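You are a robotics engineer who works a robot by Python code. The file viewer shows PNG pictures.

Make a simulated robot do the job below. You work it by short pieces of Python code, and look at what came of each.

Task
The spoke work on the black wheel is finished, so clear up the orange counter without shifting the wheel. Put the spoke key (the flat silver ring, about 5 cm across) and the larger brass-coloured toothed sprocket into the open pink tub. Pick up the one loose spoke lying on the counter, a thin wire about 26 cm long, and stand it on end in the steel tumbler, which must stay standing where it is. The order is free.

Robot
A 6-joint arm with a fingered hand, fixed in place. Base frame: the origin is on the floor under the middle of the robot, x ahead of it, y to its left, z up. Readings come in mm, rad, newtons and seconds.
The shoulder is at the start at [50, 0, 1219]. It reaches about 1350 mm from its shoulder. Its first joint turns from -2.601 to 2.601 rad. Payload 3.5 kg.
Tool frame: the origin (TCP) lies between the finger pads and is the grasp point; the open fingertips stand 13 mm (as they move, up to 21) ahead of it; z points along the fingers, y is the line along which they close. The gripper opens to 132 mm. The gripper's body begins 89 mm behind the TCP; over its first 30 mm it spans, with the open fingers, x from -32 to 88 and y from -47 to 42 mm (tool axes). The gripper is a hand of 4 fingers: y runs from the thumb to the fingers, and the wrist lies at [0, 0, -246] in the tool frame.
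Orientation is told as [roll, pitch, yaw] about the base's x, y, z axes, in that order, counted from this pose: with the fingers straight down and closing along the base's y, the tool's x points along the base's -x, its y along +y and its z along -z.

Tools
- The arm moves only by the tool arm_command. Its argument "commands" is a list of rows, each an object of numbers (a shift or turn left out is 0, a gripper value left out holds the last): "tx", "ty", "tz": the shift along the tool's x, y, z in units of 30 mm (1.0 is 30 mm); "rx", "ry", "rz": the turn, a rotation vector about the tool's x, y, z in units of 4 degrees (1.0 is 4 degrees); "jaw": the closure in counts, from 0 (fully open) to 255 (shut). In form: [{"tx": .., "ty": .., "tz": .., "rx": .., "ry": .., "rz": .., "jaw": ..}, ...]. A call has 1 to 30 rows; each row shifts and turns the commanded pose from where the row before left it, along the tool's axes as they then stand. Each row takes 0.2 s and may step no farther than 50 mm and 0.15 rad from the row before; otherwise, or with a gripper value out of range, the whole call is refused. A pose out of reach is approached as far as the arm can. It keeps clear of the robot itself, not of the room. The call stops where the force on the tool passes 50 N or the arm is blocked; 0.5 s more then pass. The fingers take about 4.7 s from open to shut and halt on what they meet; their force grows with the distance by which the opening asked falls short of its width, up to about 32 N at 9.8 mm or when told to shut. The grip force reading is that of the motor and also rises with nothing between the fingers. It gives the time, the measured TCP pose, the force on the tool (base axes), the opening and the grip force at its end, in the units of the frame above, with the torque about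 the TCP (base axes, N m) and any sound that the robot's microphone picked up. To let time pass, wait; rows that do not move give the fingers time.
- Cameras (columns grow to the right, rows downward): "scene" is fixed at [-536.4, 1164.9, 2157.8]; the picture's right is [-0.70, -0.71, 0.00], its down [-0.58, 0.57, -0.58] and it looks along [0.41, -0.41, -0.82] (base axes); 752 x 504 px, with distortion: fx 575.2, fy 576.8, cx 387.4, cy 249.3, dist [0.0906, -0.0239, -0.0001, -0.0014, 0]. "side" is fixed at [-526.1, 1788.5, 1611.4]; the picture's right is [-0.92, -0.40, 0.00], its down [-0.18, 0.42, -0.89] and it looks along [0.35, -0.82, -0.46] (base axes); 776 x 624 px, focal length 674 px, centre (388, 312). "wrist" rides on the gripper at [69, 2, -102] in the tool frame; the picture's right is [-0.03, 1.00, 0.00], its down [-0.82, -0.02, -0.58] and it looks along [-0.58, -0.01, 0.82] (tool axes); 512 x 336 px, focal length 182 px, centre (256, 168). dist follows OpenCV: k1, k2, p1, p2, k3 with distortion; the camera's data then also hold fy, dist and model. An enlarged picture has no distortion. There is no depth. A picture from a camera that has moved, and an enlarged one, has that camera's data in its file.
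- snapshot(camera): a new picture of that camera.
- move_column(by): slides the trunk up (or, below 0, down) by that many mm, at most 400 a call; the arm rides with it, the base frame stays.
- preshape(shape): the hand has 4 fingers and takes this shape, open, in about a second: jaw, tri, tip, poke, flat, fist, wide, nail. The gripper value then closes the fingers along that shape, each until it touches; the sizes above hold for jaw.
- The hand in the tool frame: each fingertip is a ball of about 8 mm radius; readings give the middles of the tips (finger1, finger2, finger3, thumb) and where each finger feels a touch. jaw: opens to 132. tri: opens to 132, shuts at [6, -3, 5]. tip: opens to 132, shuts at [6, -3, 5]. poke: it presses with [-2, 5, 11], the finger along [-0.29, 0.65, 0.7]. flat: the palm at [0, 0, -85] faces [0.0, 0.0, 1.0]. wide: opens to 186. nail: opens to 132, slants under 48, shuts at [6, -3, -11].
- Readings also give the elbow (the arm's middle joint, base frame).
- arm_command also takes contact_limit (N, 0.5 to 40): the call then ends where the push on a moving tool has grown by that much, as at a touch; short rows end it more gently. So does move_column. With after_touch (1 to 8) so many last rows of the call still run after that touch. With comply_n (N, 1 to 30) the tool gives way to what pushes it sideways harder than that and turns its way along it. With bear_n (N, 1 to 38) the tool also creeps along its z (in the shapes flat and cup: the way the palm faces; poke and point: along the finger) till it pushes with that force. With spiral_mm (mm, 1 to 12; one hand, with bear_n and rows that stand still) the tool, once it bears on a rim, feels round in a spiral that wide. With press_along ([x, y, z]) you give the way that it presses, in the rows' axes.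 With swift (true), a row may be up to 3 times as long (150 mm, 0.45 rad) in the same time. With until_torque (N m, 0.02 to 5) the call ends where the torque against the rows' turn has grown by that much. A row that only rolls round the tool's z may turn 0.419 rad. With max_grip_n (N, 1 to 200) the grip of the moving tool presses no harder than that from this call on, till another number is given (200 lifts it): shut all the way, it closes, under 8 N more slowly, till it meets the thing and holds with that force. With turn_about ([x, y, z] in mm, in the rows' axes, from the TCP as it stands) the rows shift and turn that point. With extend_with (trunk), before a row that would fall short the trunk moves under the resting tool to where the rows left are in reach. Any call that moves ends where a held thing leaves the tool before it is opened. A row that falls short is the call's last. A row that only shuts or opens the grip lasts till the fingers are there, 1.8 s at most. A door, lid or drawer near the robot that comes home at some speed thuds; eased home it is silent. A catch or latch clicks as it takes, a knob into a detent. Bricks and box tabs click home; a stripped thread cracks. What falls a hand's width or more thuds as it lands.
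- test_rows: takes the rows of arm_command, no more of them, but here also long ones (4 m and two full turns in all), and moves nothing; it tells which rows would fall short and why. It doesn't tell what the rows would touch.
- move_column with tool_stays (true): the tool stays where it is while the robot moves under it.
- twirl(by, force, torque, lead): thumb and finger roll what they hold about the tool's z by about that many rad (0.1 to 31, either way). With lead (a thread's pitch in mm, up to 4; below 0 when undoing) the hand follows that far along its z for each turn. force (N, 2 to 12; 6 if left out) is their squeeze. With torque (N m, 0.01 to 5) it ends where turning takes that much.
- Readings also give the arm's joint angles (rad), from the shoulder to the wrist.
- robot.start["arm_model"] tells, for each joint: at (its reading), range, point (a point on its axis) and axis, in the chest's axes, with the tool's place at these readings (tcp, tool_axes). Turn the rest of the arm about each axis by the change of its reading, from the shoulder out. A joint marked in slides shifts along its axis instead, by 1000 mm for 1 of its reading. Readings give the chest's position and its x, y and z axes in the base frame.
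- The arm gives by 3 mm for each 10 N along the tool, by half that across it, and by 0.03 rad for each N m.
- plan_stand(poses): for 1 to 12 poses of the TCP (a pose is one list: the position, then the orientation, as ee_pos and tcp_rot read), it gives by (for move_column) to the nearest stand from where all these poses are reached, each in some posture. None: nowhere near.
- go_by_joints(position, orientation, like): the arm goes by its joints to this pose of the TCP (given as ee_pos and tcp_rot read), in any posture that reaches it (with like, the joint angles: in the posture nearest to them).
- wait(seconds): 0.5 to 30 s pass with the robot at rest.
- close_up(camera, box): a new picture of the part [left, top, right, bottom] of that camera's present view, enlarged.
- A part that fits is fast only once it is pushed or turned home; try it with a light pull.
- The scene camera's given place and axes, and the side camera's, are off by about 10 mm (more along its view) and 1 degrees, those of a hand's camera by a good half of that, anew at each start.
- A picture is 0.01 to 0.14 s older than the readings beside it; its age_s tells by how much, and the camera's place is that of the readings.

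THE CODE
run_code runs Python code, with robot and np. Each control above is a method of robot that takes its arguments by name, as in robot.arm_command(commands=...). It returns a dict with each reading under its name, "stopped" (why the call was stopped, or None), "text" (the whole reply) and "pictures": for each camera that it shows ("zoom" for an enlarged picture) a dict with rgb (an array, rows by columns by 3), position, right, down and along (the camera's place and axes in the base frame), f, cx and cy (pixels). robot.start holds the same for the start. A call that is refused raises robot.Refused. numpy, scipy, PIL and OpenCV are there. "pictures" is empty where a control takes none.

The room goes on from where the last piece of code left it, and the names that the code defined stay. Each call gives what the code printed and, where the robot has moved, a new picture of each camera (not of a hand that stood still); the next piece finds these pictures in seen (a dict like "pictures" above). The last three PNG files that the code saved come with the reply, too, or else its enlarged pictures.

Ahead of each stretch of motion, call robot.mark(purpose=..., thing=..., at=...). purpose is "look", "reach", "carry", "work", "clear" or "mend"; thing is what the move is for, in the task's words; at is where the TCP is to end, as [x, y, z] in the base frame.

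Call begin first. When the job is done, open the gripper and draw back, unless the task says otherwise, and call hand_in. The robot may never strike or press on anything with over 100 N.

Request:
begin()

```text
The code runs in /workdir/runs/start0.
t: 0.0
ee_pos: [905.2, 325.1, 971.8]
tcp_rot: [0.0, 0.0, -0.001]
force: [0.1, -0.4, -0.9]
ft_torque: [0.0, -0.01, 0.0]
grip_width: 131.9
gripper_force: 0.1
shape: jaw
fingertips: [[17.6, 72.9, 4.3], [-17.8, 73.4, 4.6], [-18.5, -74.3, 5.0], [17.9, -73.5, 5.6]]
joint angles: [-0.363, 0.0, 0.19, 0.244, 0.0, -1.571, -1.208]
elbow: [811.5, 289.0, 1218.1]
trunk travel left (down, up): [-884.0, 86.0]
chest position: [-0.3, 0.5, 1218.7]
chest axes: [[1.0, 0.0, 0.0], [0.0, 1.0, 0.0], [0.0, 0.0, 1.0]]
at 0 s; pictures: scene, wrist, side
```

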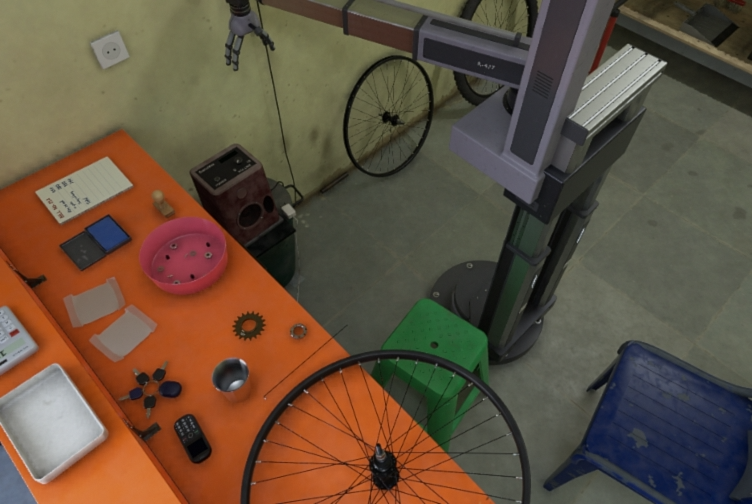

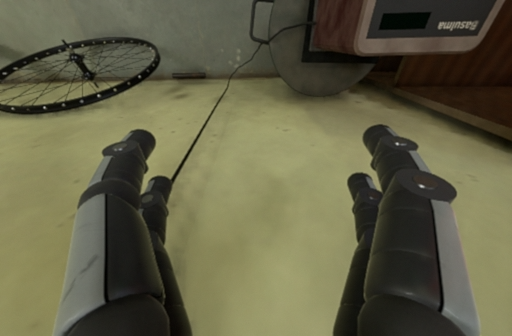

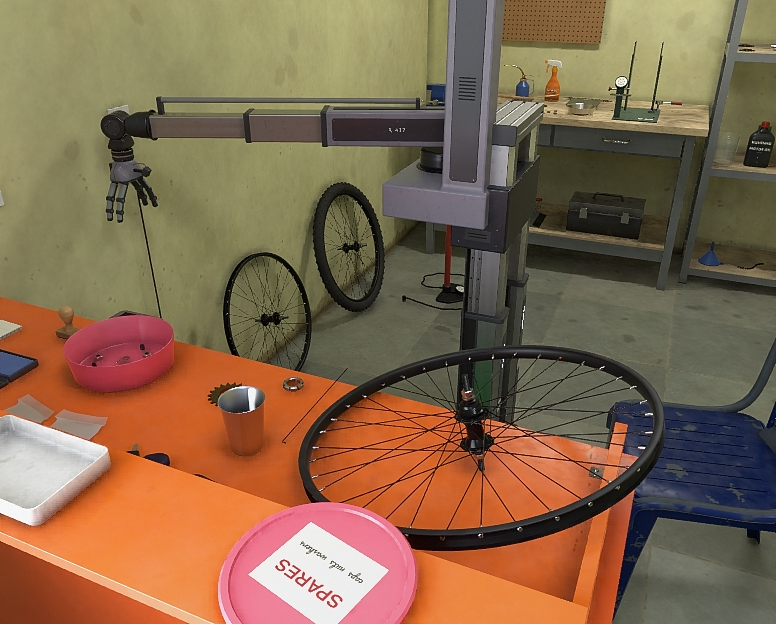

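```python
import json
print(robot.start.keys())
print(robot.start["arm_model"])
for k,v in robot.start["pictures"].items():
    print(k, {a:b for a,b in v.items() if a!='rgb'})
from PIL import Image
z1=robot.close_up(camera="scene", box=[200,290,360,420])
z2=robot.close_up(camera="side", box=[190,345,370,475])
z3=robot.close_up(camera="scene", box=[120,200,260,310])
for z in (z1,z2,z3):
    print(z['text']); print({a:(b if a!='rgb' else b.shape) for a,b in z['pictures']['zoom'].items()})
```

```text
dict_keys(['stopped', 'text', 't', 'ee_pos', 'tcp_rot', 'force', 'ft_torque', 'grip_width', 'gripper_force', 'shape', 'fingertips', 'joint angles', 'elbow', 'trunk travel left (down, up)', 'chest position', 'chest axes', 'pictures', 'arm_model'])
{'at': [-0.3625, 0.0, 0.19059, 0.2447, 0.0, -1.5708, -1.20829], 'range': [[-2.56563, 2.56563], [0.0, 0.0], [0.0, 0.31416], [0.0, 0.31416], [-2.86234, 2.86234], [-2.00713, 2.00713], [-3.00197, 3.00197]], 'point': [[50.0, 0.0, -110.0], [50.0, 0.0, 0.0], [564.8, 195.2, 0.0], [812.3, 289.1, 0.0], [812.3, 289.1, 0.0], [905.8, 324.6, 0.0], [905.8, 324.6, -65.0]], 'axis': [[0.0, 0.0, -1.0], [0.0, 0.0, 0.0], [0.935, 0.3546, 0.0], [0.935, 0.3546, 0.0], [0.935, 0.3546, 0.0], [0.3546, -0.935, 0.0], [0.0, -0.0001, -1.0]], 'slides': [False, False, True, True, False, False, False], 'tcp': [905.8, 324.5, -246.3], 'tool_axes': [[-1.0, 0.0, 0.0], [0.0, 1.0, -0.0001], [0.0, -0.0001, -1.0]]}
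scene {'position': array([-536.4, 1164.9, 2157.8]), 'right': array([-0.7039, -0.7103,  0.    ]), 'down': array([-0.58  ,  0.5747, -0.5774]), 'along': array([ 0.4101, -0.4064, -0.8165]), 'f': 575.2, 'cx': 387.4, 'cy': 249.3, 'fy': 576.8, 'dist': array([ 0.0906, -0.0239, -0.0001, -0.0014,  0.    ]), 'model': 'radial', 'age_s': 0.088}
wrist {'position': array([ 837.5,  325.9, 1073.4]), 'right': array([ 2.520e-02,  9.997e-01, -6.000e-04]), 'down': array([ 0.8158, -0.0202,  0.578 ]), 'along': array([ 0.5778, -0.015 , -0.816 ]), 'f': 182.4, 'cx': 256.0, 'cy': 168.0, 'age_s': 0.019}
side {'position': array([-526.1, 1788.5, 1611.4]), 'right': array([-0.9182, -0.3961,  0.    ]), 'down': array([-0.1814,  0.4204, -0.889 ]), 'along': array([ 0.3521, -0.8163, -0.4579]), 'f': 674.4, 'cx': 388.0, 'cy': 312.0, 'age_s': 0.054}
3.91 times; it has an f, cx and cy of its own
{'position': array([-536.4, 1164.9, 2157.8]), 'right': array([-0.7039, -0.7103,  0.    ]), 'down': array([-0.58  ,  0.5747, -0.5774]), 'along': array([ 0.4101, -0.4064, -0.8165]), 'f': 2250.4, 'cx': 791.6, 'cy': -157.4, 'age_s': 0.088, 'rgb': (503, 752, 3)}
4.31 times; it has an f, cx and cy of its own
{'position': array([-526.1, 1788.5, 1611.4]), 'right': array([-0.9182, -0.3961,  0.    ]), 'down': array([-0.1814,  0.4204, -0.889 ]), 'along': array([ 0.3521, -0.8163, -0.4579]), 'f': 2907.3, 'cx': 853.6, 'cy': -110.5, 'age_s': 0.054, 'rgb': (624, 776, 3)}
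4.62 times; it has an f, cx and cy of its own
{'position': array([-536.4, 1164.9, 2157.8]), 'right': array([-0.7039, -0.7103,  0.    ]), 'down': array([-0.58  ,  0.5747, -0.5774]), 'along': array([ 0.4101, -0.4064, -0.8165]), 'f': 2655.3, 'cx': 1273.4, 'cy': 225.7, 'age_s': 0.088, 'rgb': (503, 752, 3)}
at 0 s; pictures: 002_zoom.png, 003_zoom.png, 004_zoom.png
```

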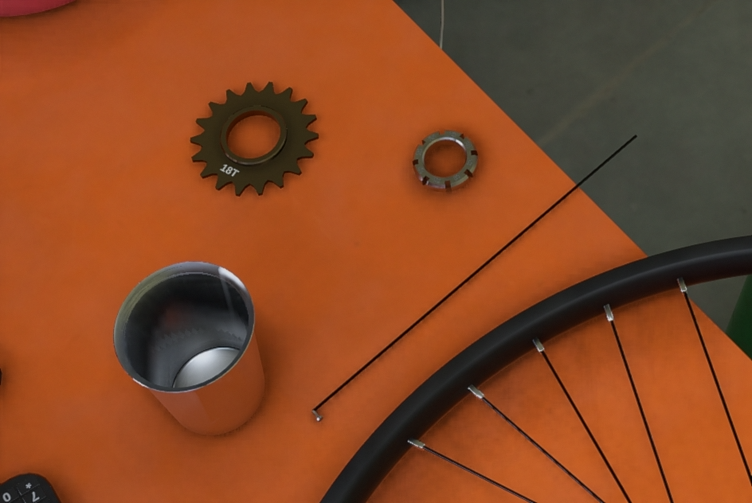

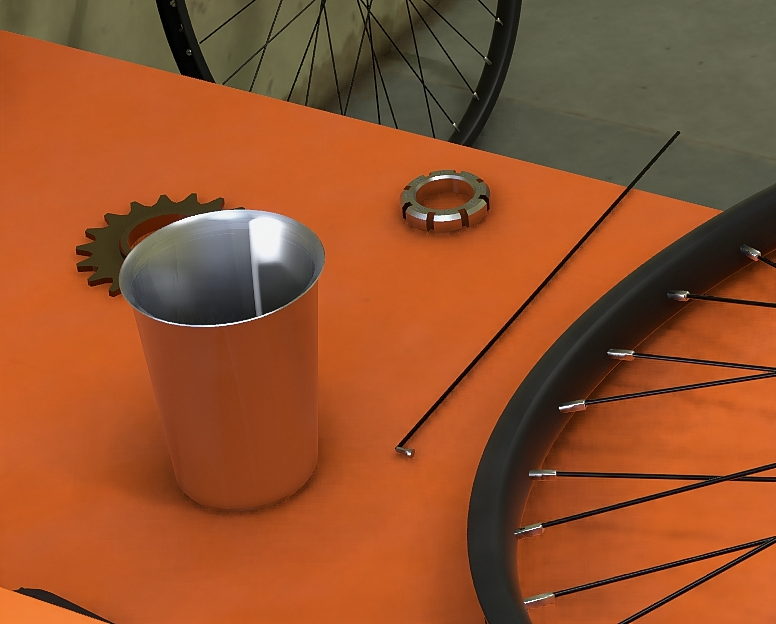

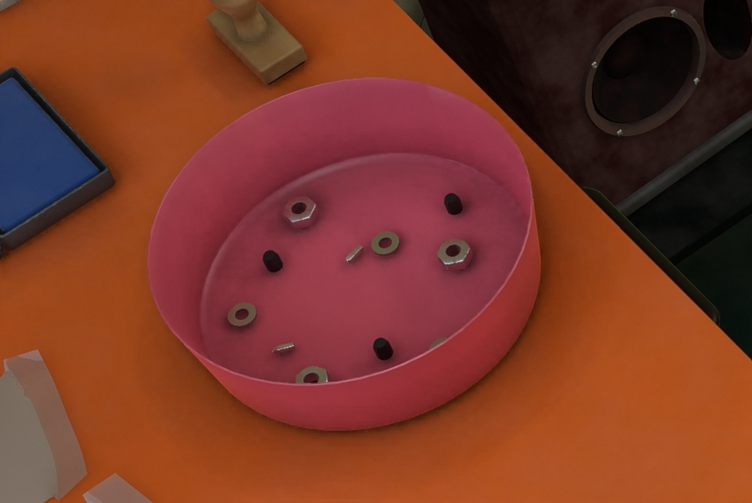

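```python
import cv2
def ray(c,u,v):
    if 'dist' in c and c.get('dist') is not None:
        K=np.array([[c['f'],0,c['cx']],[0,c.get('fy',c['f']),c['cy']],[0,0,1]])
        p=cv2.undistortPoints(np.array([[[u,v]]],float),K,np.array(c['dist'],float))[0,0]
        x,y=p
    else:
        x=(u-c['cx'])/c['f'];y=(v-c['cy'])/c.get('fy',c['f'])
    d=np.array(c['right'])*x+np.array(c['down'])*y+np.array(c['along'])
    return np.array(c['position'],float),d/np.linalg.norm(d)
def tri(*rs):
    A=np.zeros((3,3));b=np.zeros(3)
    for o,d in rs:
        M=np.eye(3)-np.outer(d,d);A+=M;b+=M@o
    p=np.linalg.solve(A,b)
    return p,[float(np.linalg.norm(np.cross(p-o,d))) for o,d in rs]
def onz(c,u,v,z):
    o,d=ray(c,u,v);return o+d*(z-o[2])/d[2]
def proj(c,p):
    q=np.array(p,float)-c['position'];x=q@c['right'];y=q@c['down'];z=q@c['along']
    x/=z;y/=z
    if 'dist' in c:
        k1,k2,p1,p2,k3=c['dist'];r=x*x+y*y;s=1+k1*r+k2*r*r+k3*r**3
        x,y=x*s+2*p1*x*y+p2*(r+2*x*x),y*s+p1*(r+2*y*y)+2*p2*x*y
    return np.array([c['f']*x+c['cx'],c.get('fy',c['f'])*y+c['cy']])
np.set_printoptions(precision=3,suppress=True)
A=z1['pictures']['zoom'];B=z2['pictures']['zoom'];C=z3['pictures']['zoom']
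S=robot.start['pictures']['scene'];D=robot.start['pictures']['side']
for n,a,b in [('tip',(636,136),(679,132)),('elbow',(314,411),(397,448)),('head',(319,418),(410,454)),('ring',(445,157),(445,192)),('cup top',(184,326),(222,267))]:
    print(n,tri(ray(A,*a),ray(B,*b)))
z4=robot.close_up(camera="side", box=[50,290,190,410])
z5=robot.close_up(camera="side", box=[70,100,200,230])
z6=robot.close_up(camera="scene", box=[190,0,320,90])
```

```text
tip (array([  5.928, 763.833, 891.847]), [1.5110346091992644, 1.511034609199076])
elbow (array([   3.794, 1019.115,  893.24 ]), [2.397019158965651, 2.397019158965719])
head (array([  -1.783, 1019.472,  892.483]), [2.8489552405575496, 2.8489552405575926])
ring (array([ 74.878, 860.39 , 899.149]), [2.3302236023021208, 2.330223602302261])
cup top (array([  53.572, 1050.496,  985.488]), [2.6354109425707426, 2.6354109425709047])
at 0 s; pictures: 005_zoom.png, 006_zoom.png, 007_zoom.png
```

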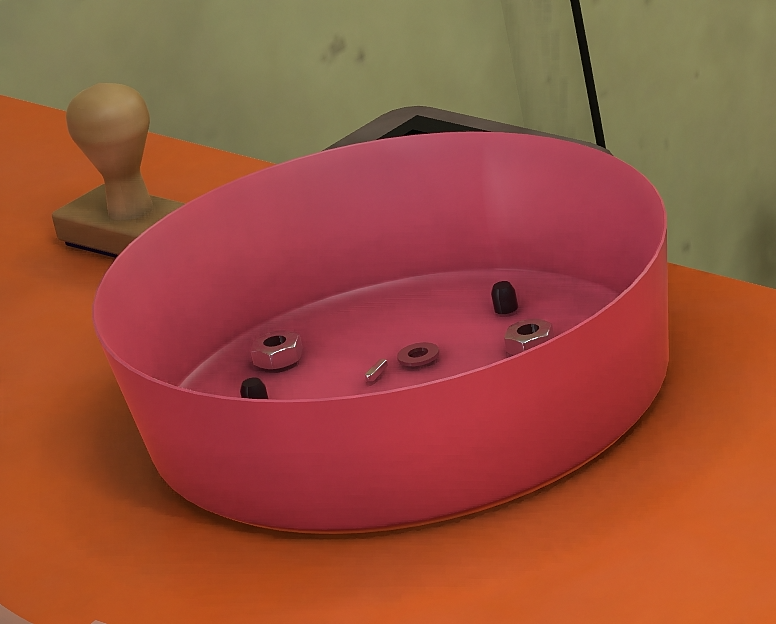

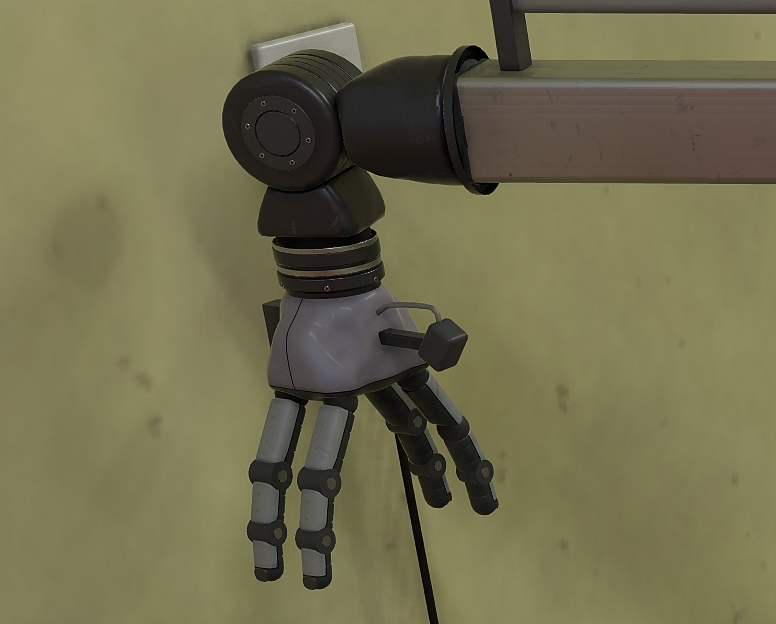

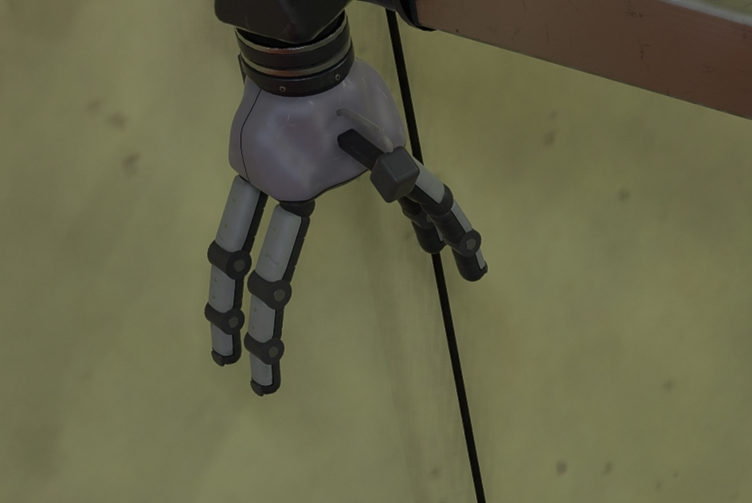

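```python
from scipy.spatial.transform import Rotation as Rot
R0=np.diag([-1.,1,-1])
def Rm(rpy): return Rot.from_euler('xyz',rpy).as_matrix()@R0
def rpy(R): return Rot.from_matrix(R@R0.T).as_euler('xyz')
st=robot.start
def tips(s): return np.array(s['ee_pos'])+np.array(s['fingertips'])@Rm(s['tcp_rot']).T
E=z4['pictures']['zoom'];F=z5['pictures']['zoom'];G=z6['pictures']['zoom']
for t in tips(st): print(t,proj(F,t),proj(G,t))
print(proj(F,[905.2,325.1,1218]))
for n,a,b in [('f1',(264,380),(317,575)),('f2',(226,352),(268,568)),('f3',(431,241),(438,494)),('th',(473,268),(484,501))]:
    print(n,tri(ray(G,*a),ray(F,*b)))
for n,a,b in [('nut1',(299,208),(276,342)),('nut2',(453,250),(527,329)),('washer',(385,242),(418,352))]:
    print(n,tri(ray(C,*a),ray(E,*b)))
from scipy.optimize import least_squares
def fitcirc(obs,x0):
    def res(x):
        r=[]
        for c,pts in obs:
            for u,v in pts:
                p=onz(c,u,v,x[2]); r.append(np.hypot(p[0]-x[0],p[1]-x[1])-x[3])
        return r
    s=least_squares(res,x0);return s.x,np.abs(s.fun).max()
tubobs=[(C,[(149,260),(200,152),(300,92),(380,78),(480,108),(533,210),(490,300),(400,362),(290,384),(200,355)]),(E,[(95,315),(180,207),(330,150),(480,132),(610,158),(667,220),(600,311),(450,375),(280,401),(150,380)])]
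print('tub',fitcirc(tubobs,[350,950,950,100]))
cupobs=[(A,[(114,340),(140,283),(195,262),(240,282),(255,320),(228,371),(172,392),(130,377)]),(B,[(120,280),(160,230),(240,209),(300,223),(325,257),(280,310),(200,326),(140,312)])]
print('cup',fitcirc(cupobs,[50,1050,985,40]))
for z in (892,896,900): print('sprocket',onz(A,255,138,z), np.linalg.norm(onz(A,191,141,z)-onz(A,319,136,z)))
print('edge',onz(A,394,0,891),onz(A,640,250,891),onz(B,0,31,891),onz(B,720,209,891))
```

```text
[887.673 398.018 967.5  ] [347.425 566.578] [313.568 376.456]
[923.073 398.482 967.2  ] [300.787 559.476] [275.769 349.305]
[923.626 250.782 966.8  ] [468.272 489.232] [478.609 238.35 ]
[887.227 251.618 966.2  ] [513.258 497.657] [516.314 266.834]
[336.722 112.807]
f1 (array([893.721, 421.922, 971.479]), [4.714178357435714, 4.714178357435768])
f2 (array([931.179, 421.709, 970.385]), [4.389124848722075, 4.389124848721979])
f3 (array([928.946, 276.558, 972.575]), [3.8731003921599885, 3.8731003921600835])
th (array([893.819, 274.186, 971.418]), [3.0535451516185423, 3.053545151618933])
nut1 (array([498.77 , 931.083, 898.15 ]), [5.8929426914962475, 5.892942691496068])
nut2 (array([411.424, 885.235, 899.049]), [4.662701880986176, 4.662701880986087])
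washer (array([447.971, 908.372, 892.772]), [5.270406887496057, 5.270406887496161])
tub (array([434.327, 928.294, 946.711, 103.858]), np.float64(6.655962466406947))
cup (array([  53.814, 1050.258,  984.701,   38.274]), np.float64(3.219217001036945))
sprocket [175.462 935.665 892.   ] 80.26769237082631
sprocket [173.212 936.39  896.   ] 80.01404189722602
sprocket [170.963 937.114 900.   ] 79.76039142362565
edge [193.768 809.042 891.   ] [-51.539 814.843 891.   ] [354.85  811.699 891.   ] [-40.697 813.573 891.   ]
at 0 s; pictures: none, as the robot has not moved
```

```python
def zoom(cam,box,name=None,scale=1):
    z=robot.close_up(camera=cam,box=box)['pictures']['zoom']
    if name:
        im=Image.fromarray(z['rgb']); 
        if scale!=1: im=im.resize((int(im.width*scale),int(im.height*scale)),Image.LANCZOS)
        im.save(name)
    return z
s1=zoom('scene',[225,300,315,350],'a.png')
s2=zoom('side',[200,365,310,415],'b.png')
s3=zoom('side',[100,170,170,230],'c.png')
print(robot.test_rows(commands=[{'tz':-1},{'tz':-1},{'tz':-0.7},{'tz':-1}])['text'])
print(robot.test_rows(commands=[{'tz':1}]*10)['text'])
print(robot.plan_stand(poses=[[170,930,895,0,0,-1.0],[170,930,1000,0,0,-1.0]])['text'])
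print(robot.plan_stand(poses=[[54,1050,1180,0,-1.57,-1.57],[54,1050,1040,0,-1.57,-1.57]])['text'])
print(Rm([0,1.57,-1.57]),Rm([0,-1.57,-1.57]))
```

```text
would fall short: row 1, 2, 3, 4 (row 1: the arm can't take that pose from this posture; short by 30.0 mm and 0.0 rad; no clear posture reaches the last pose from here; with extend_with the robot looks for a place from which the rows are in reach)
fingertips at the last pose, as now bent (base frame): [[888.0, 399.0, 1078.0], [924.0, 399.0, 1078.0], [924.0, 251.0, 1078.0], [888.0, 251.0, 1078.0]]
would fall short: row 1, 2, 3, 4, 5, 6, 7, 8, 9, 10 (row 1: the arm can't take that pose from this posture; short by 30.0 mm and 0.0 rad; the last pose is in reach with the trunk moved by -300.0 mm; with extend_with the robot looks for a place from which the rows are in reach)
fingertips at the last pose, as now bent (base frame): [[888.0, 399.0, 667.0], [924.0, 399.0, 667.0], [924.0, 251.0, 667.0], [888.0, 251.0, 667.0]]
by: None
by: None
[[-0.     1.    -0.001]
 [ 0.001  0.001  1.   ]
 [ 1.    -0.    -0.001]] [[-0.     1.     0.001]
 [ 0.001  0.001 -1.   ]
 [-1.     0.    -0.001]]
at 0 s; pictures: scene, wrist, side, a.png, b.png, c.png
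```

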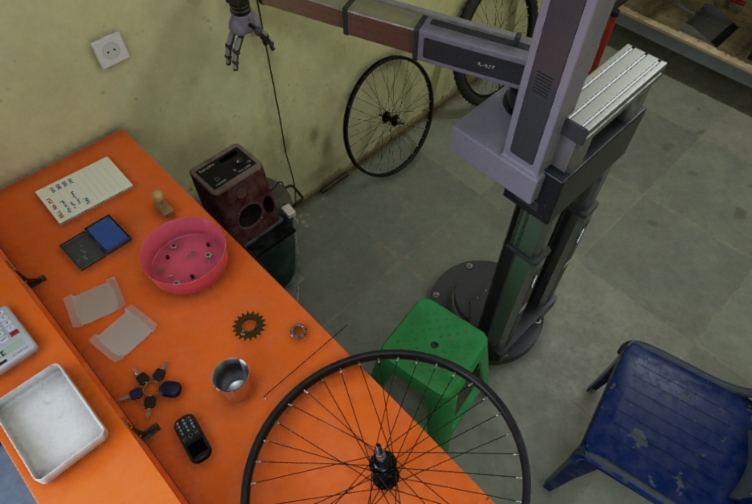

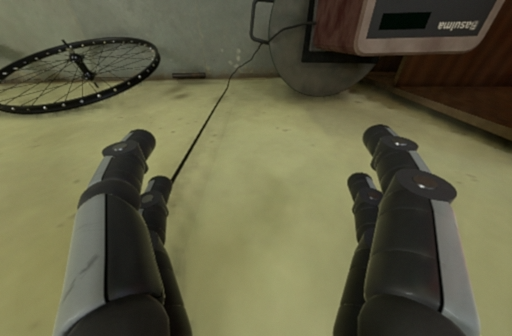

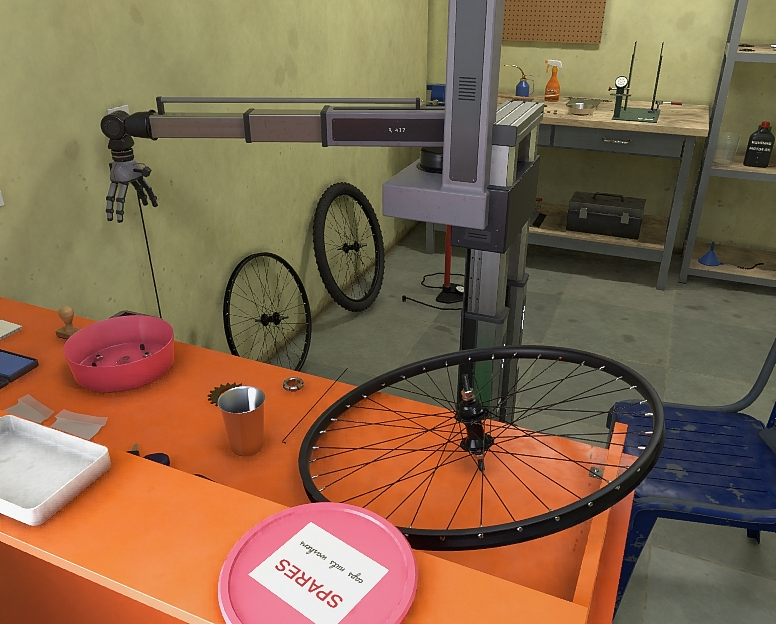

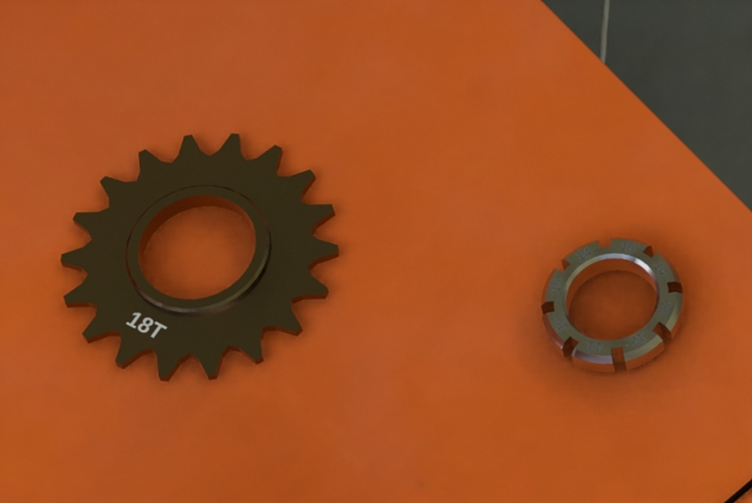

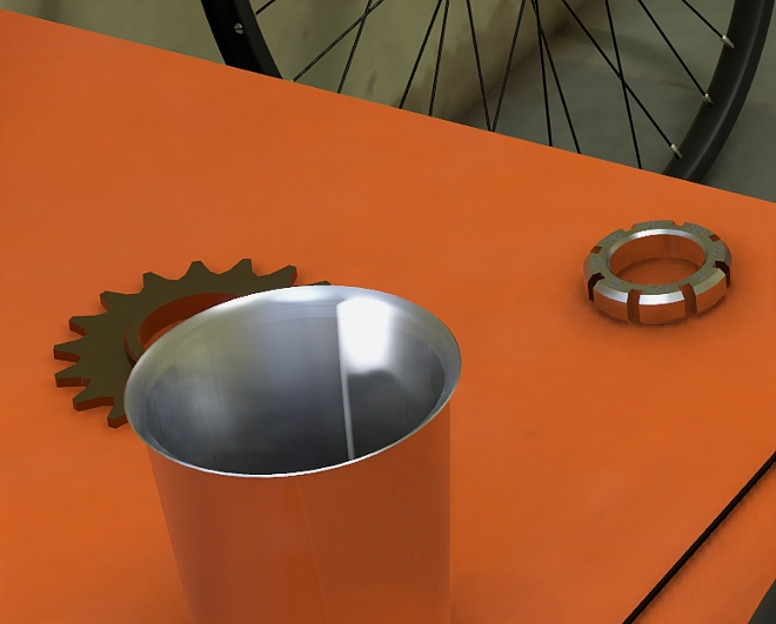

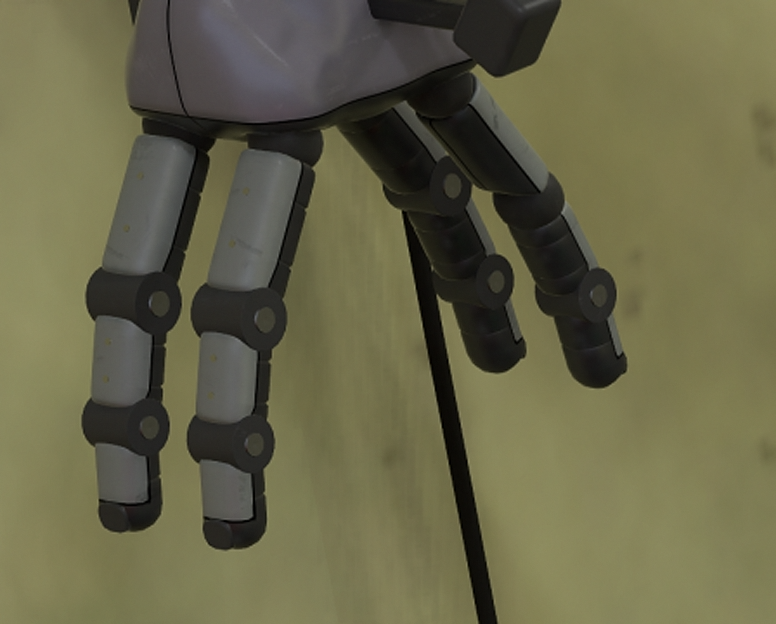

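```python
for tz in (0.05,0.1,0.2,0.3,0.5,-0.2):
    print(tz,robot.test_rows(commands=[{'tz':tz}])['text'].split('\n')[0])
print(robot.test_rows(commands=[{'tx':1,'ty':1}]*10))
for p in ([170,930,895,0,0,-1.0],[54,1050,1180,0,1.57,-1.57],[54,1050,1040,0,1.57,-1.57]):
    print(robot.plan_stand(poses=[p])['text'])
print(robot.plan_stand(poses=[[170,930,895,0,0,-1.0],[170,930,905,0,0,-1.0]])['text'])
print([m for m in dir(robot) if not m.startswith('_')])
```

```text
0.05 every row is in reach
0.1 every row is in reach
0.2 would fall short: row 1 (row 1: the arm can't take that pose from this posture; short by 6.0 mm and 0.0 rad; no clear posture reaches the last pose from here; with extend_with the robot looks for a place from which the rows are in reach)
0.3 would fall short: row 1 (row 1: the arm can't take that pose from this posture; short by 9.0 mm and 0.0 rad; no clear posture reaches the last pose from here; with extend_with the robot looks for a place from which the rows are in reach)
0.5 would fall short: row 1 (row 1: the arm can't take that pose from this posture; short by 15.0 mm and 0.0 rad; no clear posture reaches the last pose from here; with extend_with the robot looks for a place from which the rows are in reach)
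-0.2 would fall short: row 1 (row 1: the arm can't take that pose from this posture; short by 6.0 mm and 0.0 rad; no clear posture reaches the last pose from here; with extend_with the robot looks for a place from which the rows are in reach)
{'stopped': None, 'text': 'every row is in reach\nfingertips at the last pose, as now bent (base frame): [[588.0, 699.0, 967.0], [624.0, 699.0, 967.0], [624.0, 551.0, 967.0], [588.0, 551.0, 967.0]]', 'every row is in reach': '', 'fingertips at the last pose, as now bent (base frame)': [[588.0, 699.0, 967.0], [624.0, 699.0, 967.0], [624.0, 551.0, 967.0], [588.0, 551.0, 967.0]], 'pictures': {}}
by: None
by: None
by: None
by: None
['Refused', 'start']
at 0 s; pictures: scene, wrist, side
```

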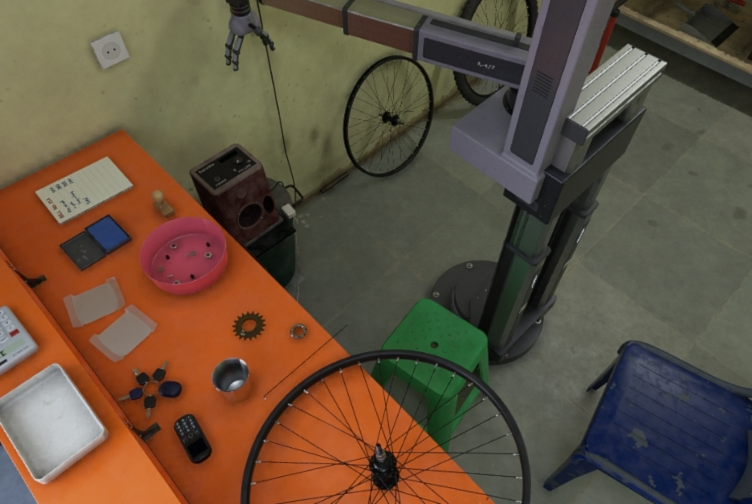

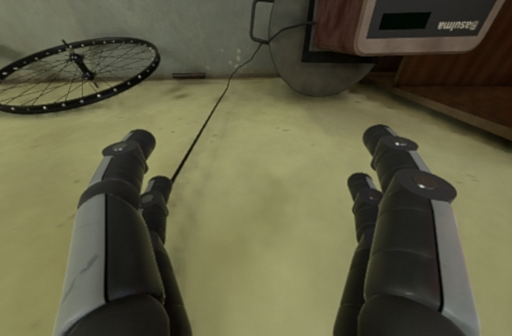

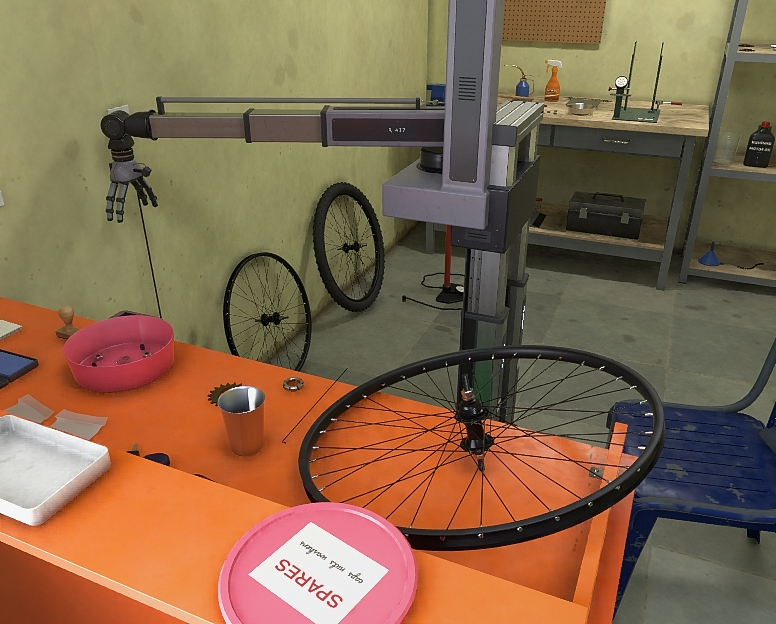

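```python
def adj(c,x):
    R=Rot.from_rotvec(x[3:6]).as_matrix()
    d=dict(c); d['position']=np.array(c['position'])+x[:3]
    for k in('right','down','along'): d[k]=R@np.array(c[k])
    return d
T0=tips(st)
known=[(0,G,uv,T0[i]) for i,uv in enumerate([(265,380),(226,351),(431,241),(473,268)])]
known+=[(1,s3,uv,T0[i]) for i,uv in enumerate([(235,520),(130,502),(494,344),(596,357)])]
ties=[('tip',A,(636,136),B,(679,132),1),('elbow',A,(314,411),B,(397,448),1.5),('ring',s1,(612,297),s2,(657,257),None),
('nut1',C,(299,208),E,(276,342),None),('nut2',C,(453,250),E,(527,329),None),('washer',C,(385,242),E,(418,352),4),
('n1',A,(682,285),B,(750,252),None),('n2',A,(609,313),B,(679,296),None),('n3',A,(538,345),B,(621,354),None),('n4',A,(476,392),B,(572,406),None),('n5',A,(416,443),B,(542,475),None),
('hubfar',S,(390,118),D,(270,319),None)]
def fit():
    P0=[tri(ray(t[1],*t[2]),ray(t[3],*t[4]))[0] for t in ties]
    def res(x):
        xs=[x[:6],x[6:12]];h=x[12];P=x[13:].reshape(-1,3);r=[]
        for q in xs: r+=list(q[:3]/8)+list(q[3:]/0.012)
        for i,c,uv,p in known:
            r+=list((proj(adj(c,xs[i]),p)-uv)/c['f']/0.0006)
        for t,p in zip(ties,P):
            s=0.0005 if t[1]['f']>1000 else 0.003
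            r+=list((proj(adj(t[1],xs[0]),p)-t[2])/t[1]['f']/s)+list((proj(adj(t[3],xs[1]),p)-t[4])/t[3]['f']/s)
            if t[5] is not None: r.append((p[2]-h-t[5])/1.0)
        if Hknown is not None: r.append((h-Hknown)/0.7)
        return np.array(r)
    s=least_squares(res,np.r_[np.zeros(12),890,np.ravel(P0)],x_scale='jac',loss='soft_l1')
    return s.x,s.fun
Hknown=None
X,r=fit()
def report():
    print(X[:13]); 
    for t,p in zip(ties,X[13:].reshape(-1,3)): print(t[0],p,tri(ray(sc(t[1]),*t[2]),ray(sd(t[3]),*t[4]))[1][0])
    print('tub',fitcirc([(sc(C),tubobs[0][1]),(sd(E),tubobs[1][1])],[430,920,950,100]))
    print('cup',fitcirc([(sc(A),cupobs[0][1]),(sd(B),cupobs[1][1])],[50,1050,985,40]))
    h=X[12]
    print('sprocket',onz(sc(s1),200,257,h+3),onz(sc(s1),198,247,h+7))
    print('edge',onz(sc(A),394,0,h),onz(sc(A),640,250,h),onz(sd(B),0,31,h),onz(sd(B),720,209,h))
sc=lambda c:adj(c,X[:6]); sd=lambda c:adj(c,X[6:12])
report();print(np.round(r,1))
W=st['pictures']['wrist']
print('speaker',tri(ray(sc(S),237,144),ray(W,356,53)),tri(ray(sc(S),191,170),ray(W,474,50)),tri(ray(sc(S),237,144),ray(sd(E),410,106)))
h=X[12]
print('boss dia',np.linalg.norm(onz(sc(s1),127,255,h+7)-onz(sc(s1),270,240,h+7)),'ring dia',np.linalg.norm(onz(sc(s1),541,308,h+7)-onz(sc(s1),684,296,h+7)))
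```

```text
[ 10.72   -7.193 -30.748  -0.01   -0.003  -0.01   -8.357   1.895  21.98
   0.011  -0.     -0.009 878.482]
tip [  9.025 740.868 879.941] 4.870198469207752
elbow [ 10.856 996.675 879.439] 3.496146133084337
ring [ 79.251 838.187 888.171] 3.407148160741329
nut1 [505.29  905.898 887.913] 0.39631204695124805
nut2 [415.76  860.977 889.761] 0.11349377487326708
washer [453.727 883.445 882.542] 0.028887093283675603
n1 [-73.64  787.858 862.528] 7.8390366550842785
n2 [-55.233 831.248 861.719] 6.493392953000404
n3 [-37.034 873.107 853.379] 2.3004271168320813
n4 [-34.961 919.201 857.342] 1.2246746525111667
n5 [-35.114 962.026 852.876] 3.7434422726581555
hubfar [ 943.901 -369.874  250.187] 8.410550619548602
tub (array([431.555, 908.08 , 945.454, 103.48 ]), np.float64(2.820753245861468))
cup (array([  57.635, 1027.964,  976.335,   38.483]), np.float64(2.5603115842207416))
sprocket [178.108 912.452 881.482] [178.85  911.661 885.482]
edge [196.925 785.639 878.482] [-46.145 794.141 878.482] [365.898 782.026 878.482] [-42.504 787.929 878.482]
[  1.3  -0.9  -3.8  -0.8  -0.2  -0.9  -1.    0.2   2.7   1.   -0.   -0.8
  -0.   -0.4   0.2   0.6   1.   -0.4  -0.8   0.4  -0.2  -0.7   0.8  -0.
   0.   -0.2  -1.    1.    5.2   0.3 -10.1   0.2   0.5   1.6   2.6  -8.8
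  -1.5  -0.5   2.4   0.8  -8.1  -0.4  -0.5  -0.3   0.5   0.2   0.1   0.1
  -0.1  -0.1  -0.   -0.1   0.    0.1   0.1  -1.9  -0.8  22.4   0.3  -2.1
  -0.8  18.4   0.4  -2.1  -0.8   5.1   0.4  -1.6  -0.7   2.1   0.3   3.
   0.8  -9.5  -0.4   0.8   0.4  -1.   -0.3]
speaker (array([857.742, 483.893, 725.164]), [3.6644558535531826, 3.6644558535530782]) (array([858.045, 664.619, 732.007]), [3.29941655016944, 3.2994165501692843]) (array([860.221, 478.83 , 718.472]), [0.31338244725602, 0.31338244725633807])
boss dia 40.675139304718925 ring dia 40.633446073239206
at 0 s; pictures: none, as the robot has not moved
```

```python
ties=ties[:6]+[('n2',A,(609,313),B,(750,252),None),('n3',A,(538,345),B,(679,296),None),('n4',A,(476,392),B,(621,354),None),('n5',A,(416,443),B,(572,406),None),ties[-1]]
X,r=fit();report();print(np.round(r,1))
h=X[12]
print('boss dia',np.linalg.norm(onz(sc(s1),127,255,h+7)-onz(sc(s1),270,240,h+7)),'ring dia',np.linalg.norm(onz(sc(s1),541,308,h+7)-onz(sc(s1),684,296,h+7)))
```

```text
[  4.171  -3.215  -4.948  -0.008   0.006  -0.009  -1.879  -1.855   5.607
   0.006  -0.003  -0.01  880.806]
tip [  3.414 744.372 881.731] 0.12294137574753738
elbow [   4.212 1001.312  882.231] 0.29101553655778095
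ring [ 73.734 841.512 889.366] 0.24960157749585932
nut1 [498.821 910.904 891.048] 0.315558781250736
nut2 [411.198 865.153 891.462] 0.10714303845420828
washer [448.253 888.053 884.955] 0.11940630031992265
n2 [-78.108 841.217 896.408] 0.08031719905086476
n3 [-64.642 884.816 898.42 ] 0.4113767795373868
n4 [-60.124 929.417 897.473] 0.05631018555718469
n5 [-61.441 974.592 903.465] 0.1427982935030489
hubfar [ 924.551 -352.573  268.835] 1.1572015543058887
tub (array([428.149, 911.79 , 945.85 , 103.658]), np.float64(1.6143483704799735))
cup (array([  53.044, 1033.642,  978.064,   38.499]), np.float64(0.7813100662108141))
sprocket [170.917 916.594 883.806] [171.73  915.776 887.806]
edge [189.903 788.213 880.806] [-55.627 795.854 880.806] [362.114 787.357 880.806] [-41.561 794.919 880.806]
[ 0.5 -0.4 -0.6 -0.7  0.5 -0.7 -0.2 -0.2  0.7  0.5 -0.3 -0.8  0.1 -0.6
  0.5  0.2  0.3 -0.3 -1.7  0.6 -0.2 -1.   0.6 -0.2  0.4  0.1 -0.6  1.2
 -0.2 -0.1  0.2 -0.  -0.1 -0.5 -0.2  0.4  0.1 -0.1 -0.3 -0.2  0.4  0.1
  0.4  0.2 -0.4 -0.2 -0.2 -0.1  0.2  0.1  0.2 -0.  -0.2  0.1  0.1 -0.1
 -0.1  0.1  0.   0.5  0.3 -0.6 -0.2  0.1  0.  -0.1 -0.   0.2  0.1 -0.2
 -0.1  0.1  0.1 -0.1 -0. ]
boss dia 41.20388388395821 ring dia 41.195485138939155
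at 0 s; pictures: none, as the robot has not moved
```

```python
cur=dict(st)
def upd(r,show=True):
    global cur
    cur=r
    if show: print(r['text'])
    return r
def ease(n,ramp=0.25):
    t=(np.arange(n)+0.5)/n
    v=np.minimum(1,np.minimum(t,1-t)/ramp); v=np.sin(v*np.pi/2)
    return np.cumsum(v)/v.sum()
def mkrows(poses,p0,Rs,jaws=None):
    rows=[];p=np.array(p0,float);R=Rs
    for i,(q,Q) in enumerate(poses):
        t=R.T@(q-p)/30; w=Rot.from_matrix(R.T@Q).as_rotvec()/np.radians(4)
        d=dict(tx=t[0],ty=t[1],tz=t[2],rx=w[0],ry=w[1],rz=w[2]); d={k:float(v) for k,v in d.items()}
        if jaws is not None: d['jaw']=float(jaws[i]) if np.ndim(jaws) else float(jaws)
        rows.append(d);p=q;R=Q
    return rows
def level(xy,yaw,n,jaw=None):
    p0=np.array(cur['ee_pos'],float);y0=cur['tcp_rot'][2]
    p1=np.array([xy[0],xy[1],p0[2]])
    poses=[(p0+(p1-p0)*s,Rm([0,0,y0+(yaw-y0)*s])) for s in ease(n)]
    return mkrows(poses,p0,Rm([0,0,y0]),jaw)
rows=level((70.7,847.5),np.pi/2,26,152)
t=robot.test_rows(commands=rows)['text'];print(t)
if t.startswith('every'):
    robot.mark(purpose='reach',thing='spoke key',at=[70.7,847.5,882])
    upd(robot.preshape(shape='nail'))
    upd(robot.arm_command(commands=level((70.7,847.5),np.pi/2,26,152)))
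    w1=zoom('wrist',[156,40,356,220],'a.png')
    a1=zoom('scene',[235,245,345,350],'b.png')
    b1=zoom('side',[235,290,345,400],'c.png')
```

```text
every row is in reach
fingertips at the last pose, as now bent (base frame): [[-3.0, 828.0, 967.0], [-3.0, 864.0, 967.0], [145.0, 864.0, 967.0], [145.0, 828.0, 967.0]]
t: 0.9
ee_pos: [905.2, 325.1, 971.8]
tcp_rot: [0.0, 0.0, -0.001]
force: [-0.4, 0.0, -0.9]
ft_torque: [0.0, 0.01, 0.02]
grip_width: 131.9
gripper_force: 0.0
shape: nail
fingertips: [[17.6, 72.9, 4.3], [-17.8, 73.4, 4.6], [-18.5, -74.3, 5.0], [17.9, -73.5, 5.6]]
joint angles: [-0.363, 0.0, 0.19, 0.244, 0.0, -1.571, -1.208]
elbow: [811.5, 289.0, 1218.1]
trunk travel left (down, up): [-884.0, 86.0]
chest position: [-0.3, 0.5, 1218.7]
chest axes: [[1.0, 0.0, 0.0], [0.0, 1.0, 0.0], [0.0, 0.0, 1.0]]
t: 6.4
ee_pos: [69.8, 845.3, 971.7]
tcp_rot: [-0.004, 0.003, 1.568]
force: [0.7, 0.3, -0.2]
ft_torque: [-0.01, -0.03, -0.02]
grip_width: 52.1
gripper_force: 0.0
shape: nail
fingertips: [[18.1, 35.8, -6.4], [-18.2, 35.4, -6.2], [-16.9, -34.5, -6.7], [17.9, -35.2, -6.6]]
joint angles: [-1.548, 0.0, 0.162, 0.204, -0.003, -1.573, -1.593]
elbow: [65.1, 745.4, 1217.7]
joints allow a turn about the tool's z of: [4.538, -1.396]
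trunk travel left (down, up): [-884.0, 86.0]
chest position: [-0.3, 0.5, 1218.7]
chest axes: [[1.0, 0.0, 0.0], [0.0, 1.0, 0.0], [0.0, 0.0, 1.0]]
at 6 s; pictures: scene, wrist, side, a.png, b.png, c.png
```

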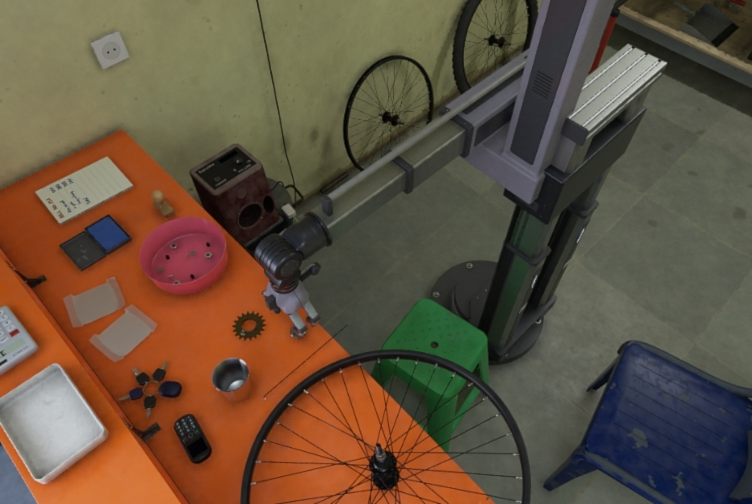

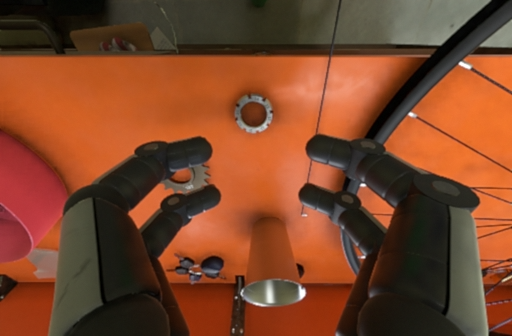

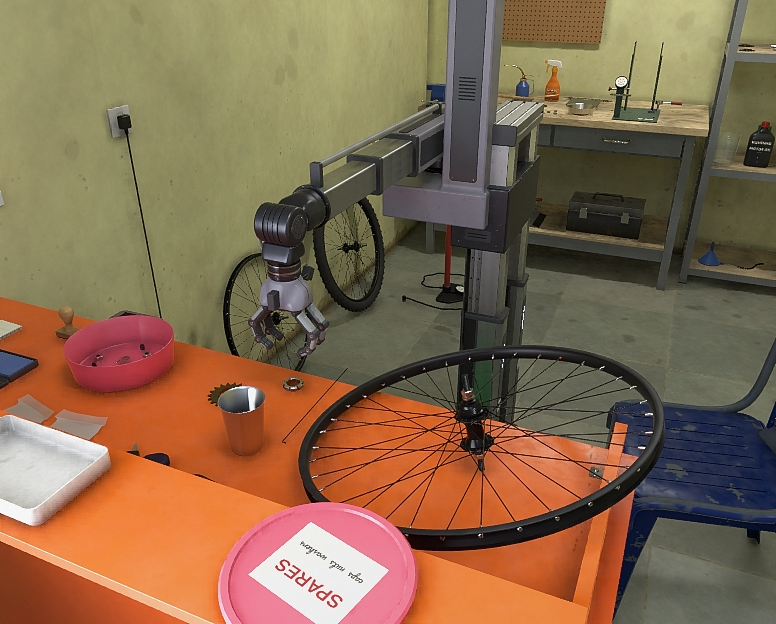

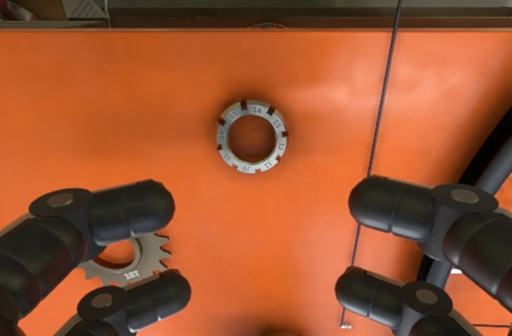

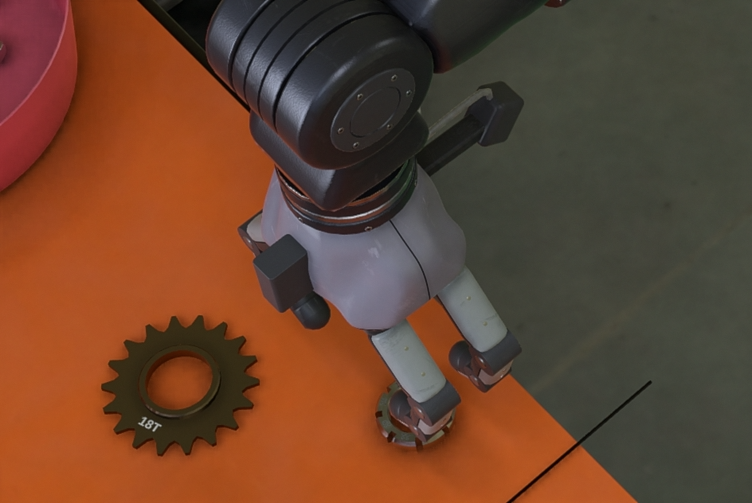

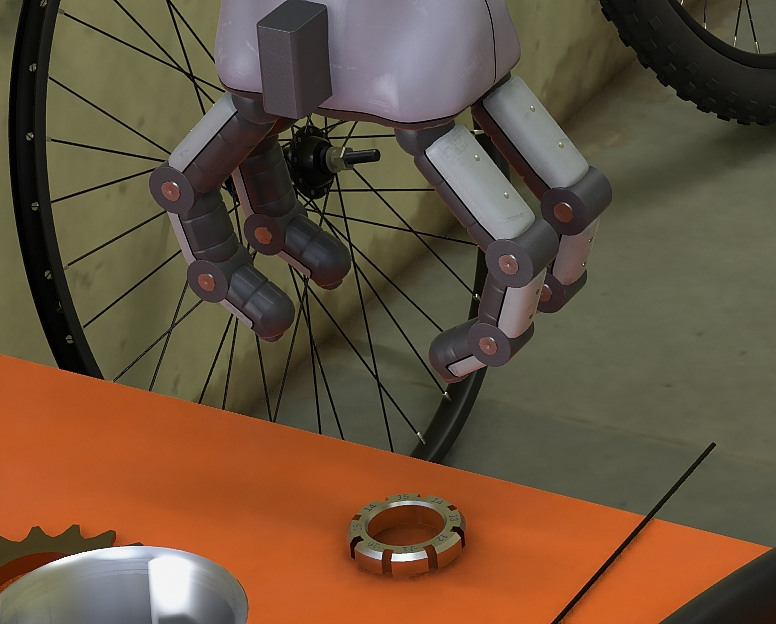

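```python
T1=tips(cur);cur1=cur
W1=seen['wrist']
print({k:v for k,v in w1.items() if k!='rgb'})
for t in T1: print(t,proj(sc(a1),t),proj(sd(b1),t),proj(w1,t))
print('ring by wrist',onz(w1,251.5,137.5,890),tri(ray(w1,251.5,137.5),ray(sc(s1),612,297),ray(sd(s2),657,257)))
print('spoke by wrist',onz(w1,399,0,882),onz(w1,369,176,882),onz(w1,342,326,882))
print('edge',onz(w1,20,30,881),onz(w1,500,32,881))
w1b=zoom('wrist',[211,85,296,141],'a.png',2)
b1b=zoom('side',[255,325,320,360],'b.png')
w1c=zoom('wrist',[150,125,245,215],'c.png',2)
```

```text
{'position': array([  69.1,  777.2, 1074.8]), 'right': array([-1.   ,  0.025, -0.004]), 'down': array([0.018, 0.818, 0.574]), 'along': array([ 0.018,  0.574, -0.819]), 'f': 340.4, 'cx': 256.0, 'cy': 238.9, 'age_s': 0.049}
[ 33.924 827.319 978.011] [470.227 355.983] [513.629 303.07 ] [372.772 190.624]
[ 34.427 863.617 977.704] [411.221 403.695] [458.812 355.529] [354.69  276.814]
[104.32  862.124 978.487] [319.61  309.221] [275.795 310.207] [169.288 278.234]
[104.923 827.322 978.494] [374.634 264.321] [328.653 261.958] [148.633 195.981]
ring by wrist [ 73.893 838.829 890.   ] (array([ 74.309, 840.288, 887.902]), [0.8036813406691555, 0.7999428910630515, 0.663587567699093])
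spoke by wrist [  3.719 778.837 882.   ] [  3.036 866.988 882.   ] [   3.181 1003.614  882.   ]
edge [185.187 786.233 881.   ] [-48.398 792.892 881.   ]
at 6 s; pictures: a.png, b.png, c.png
```

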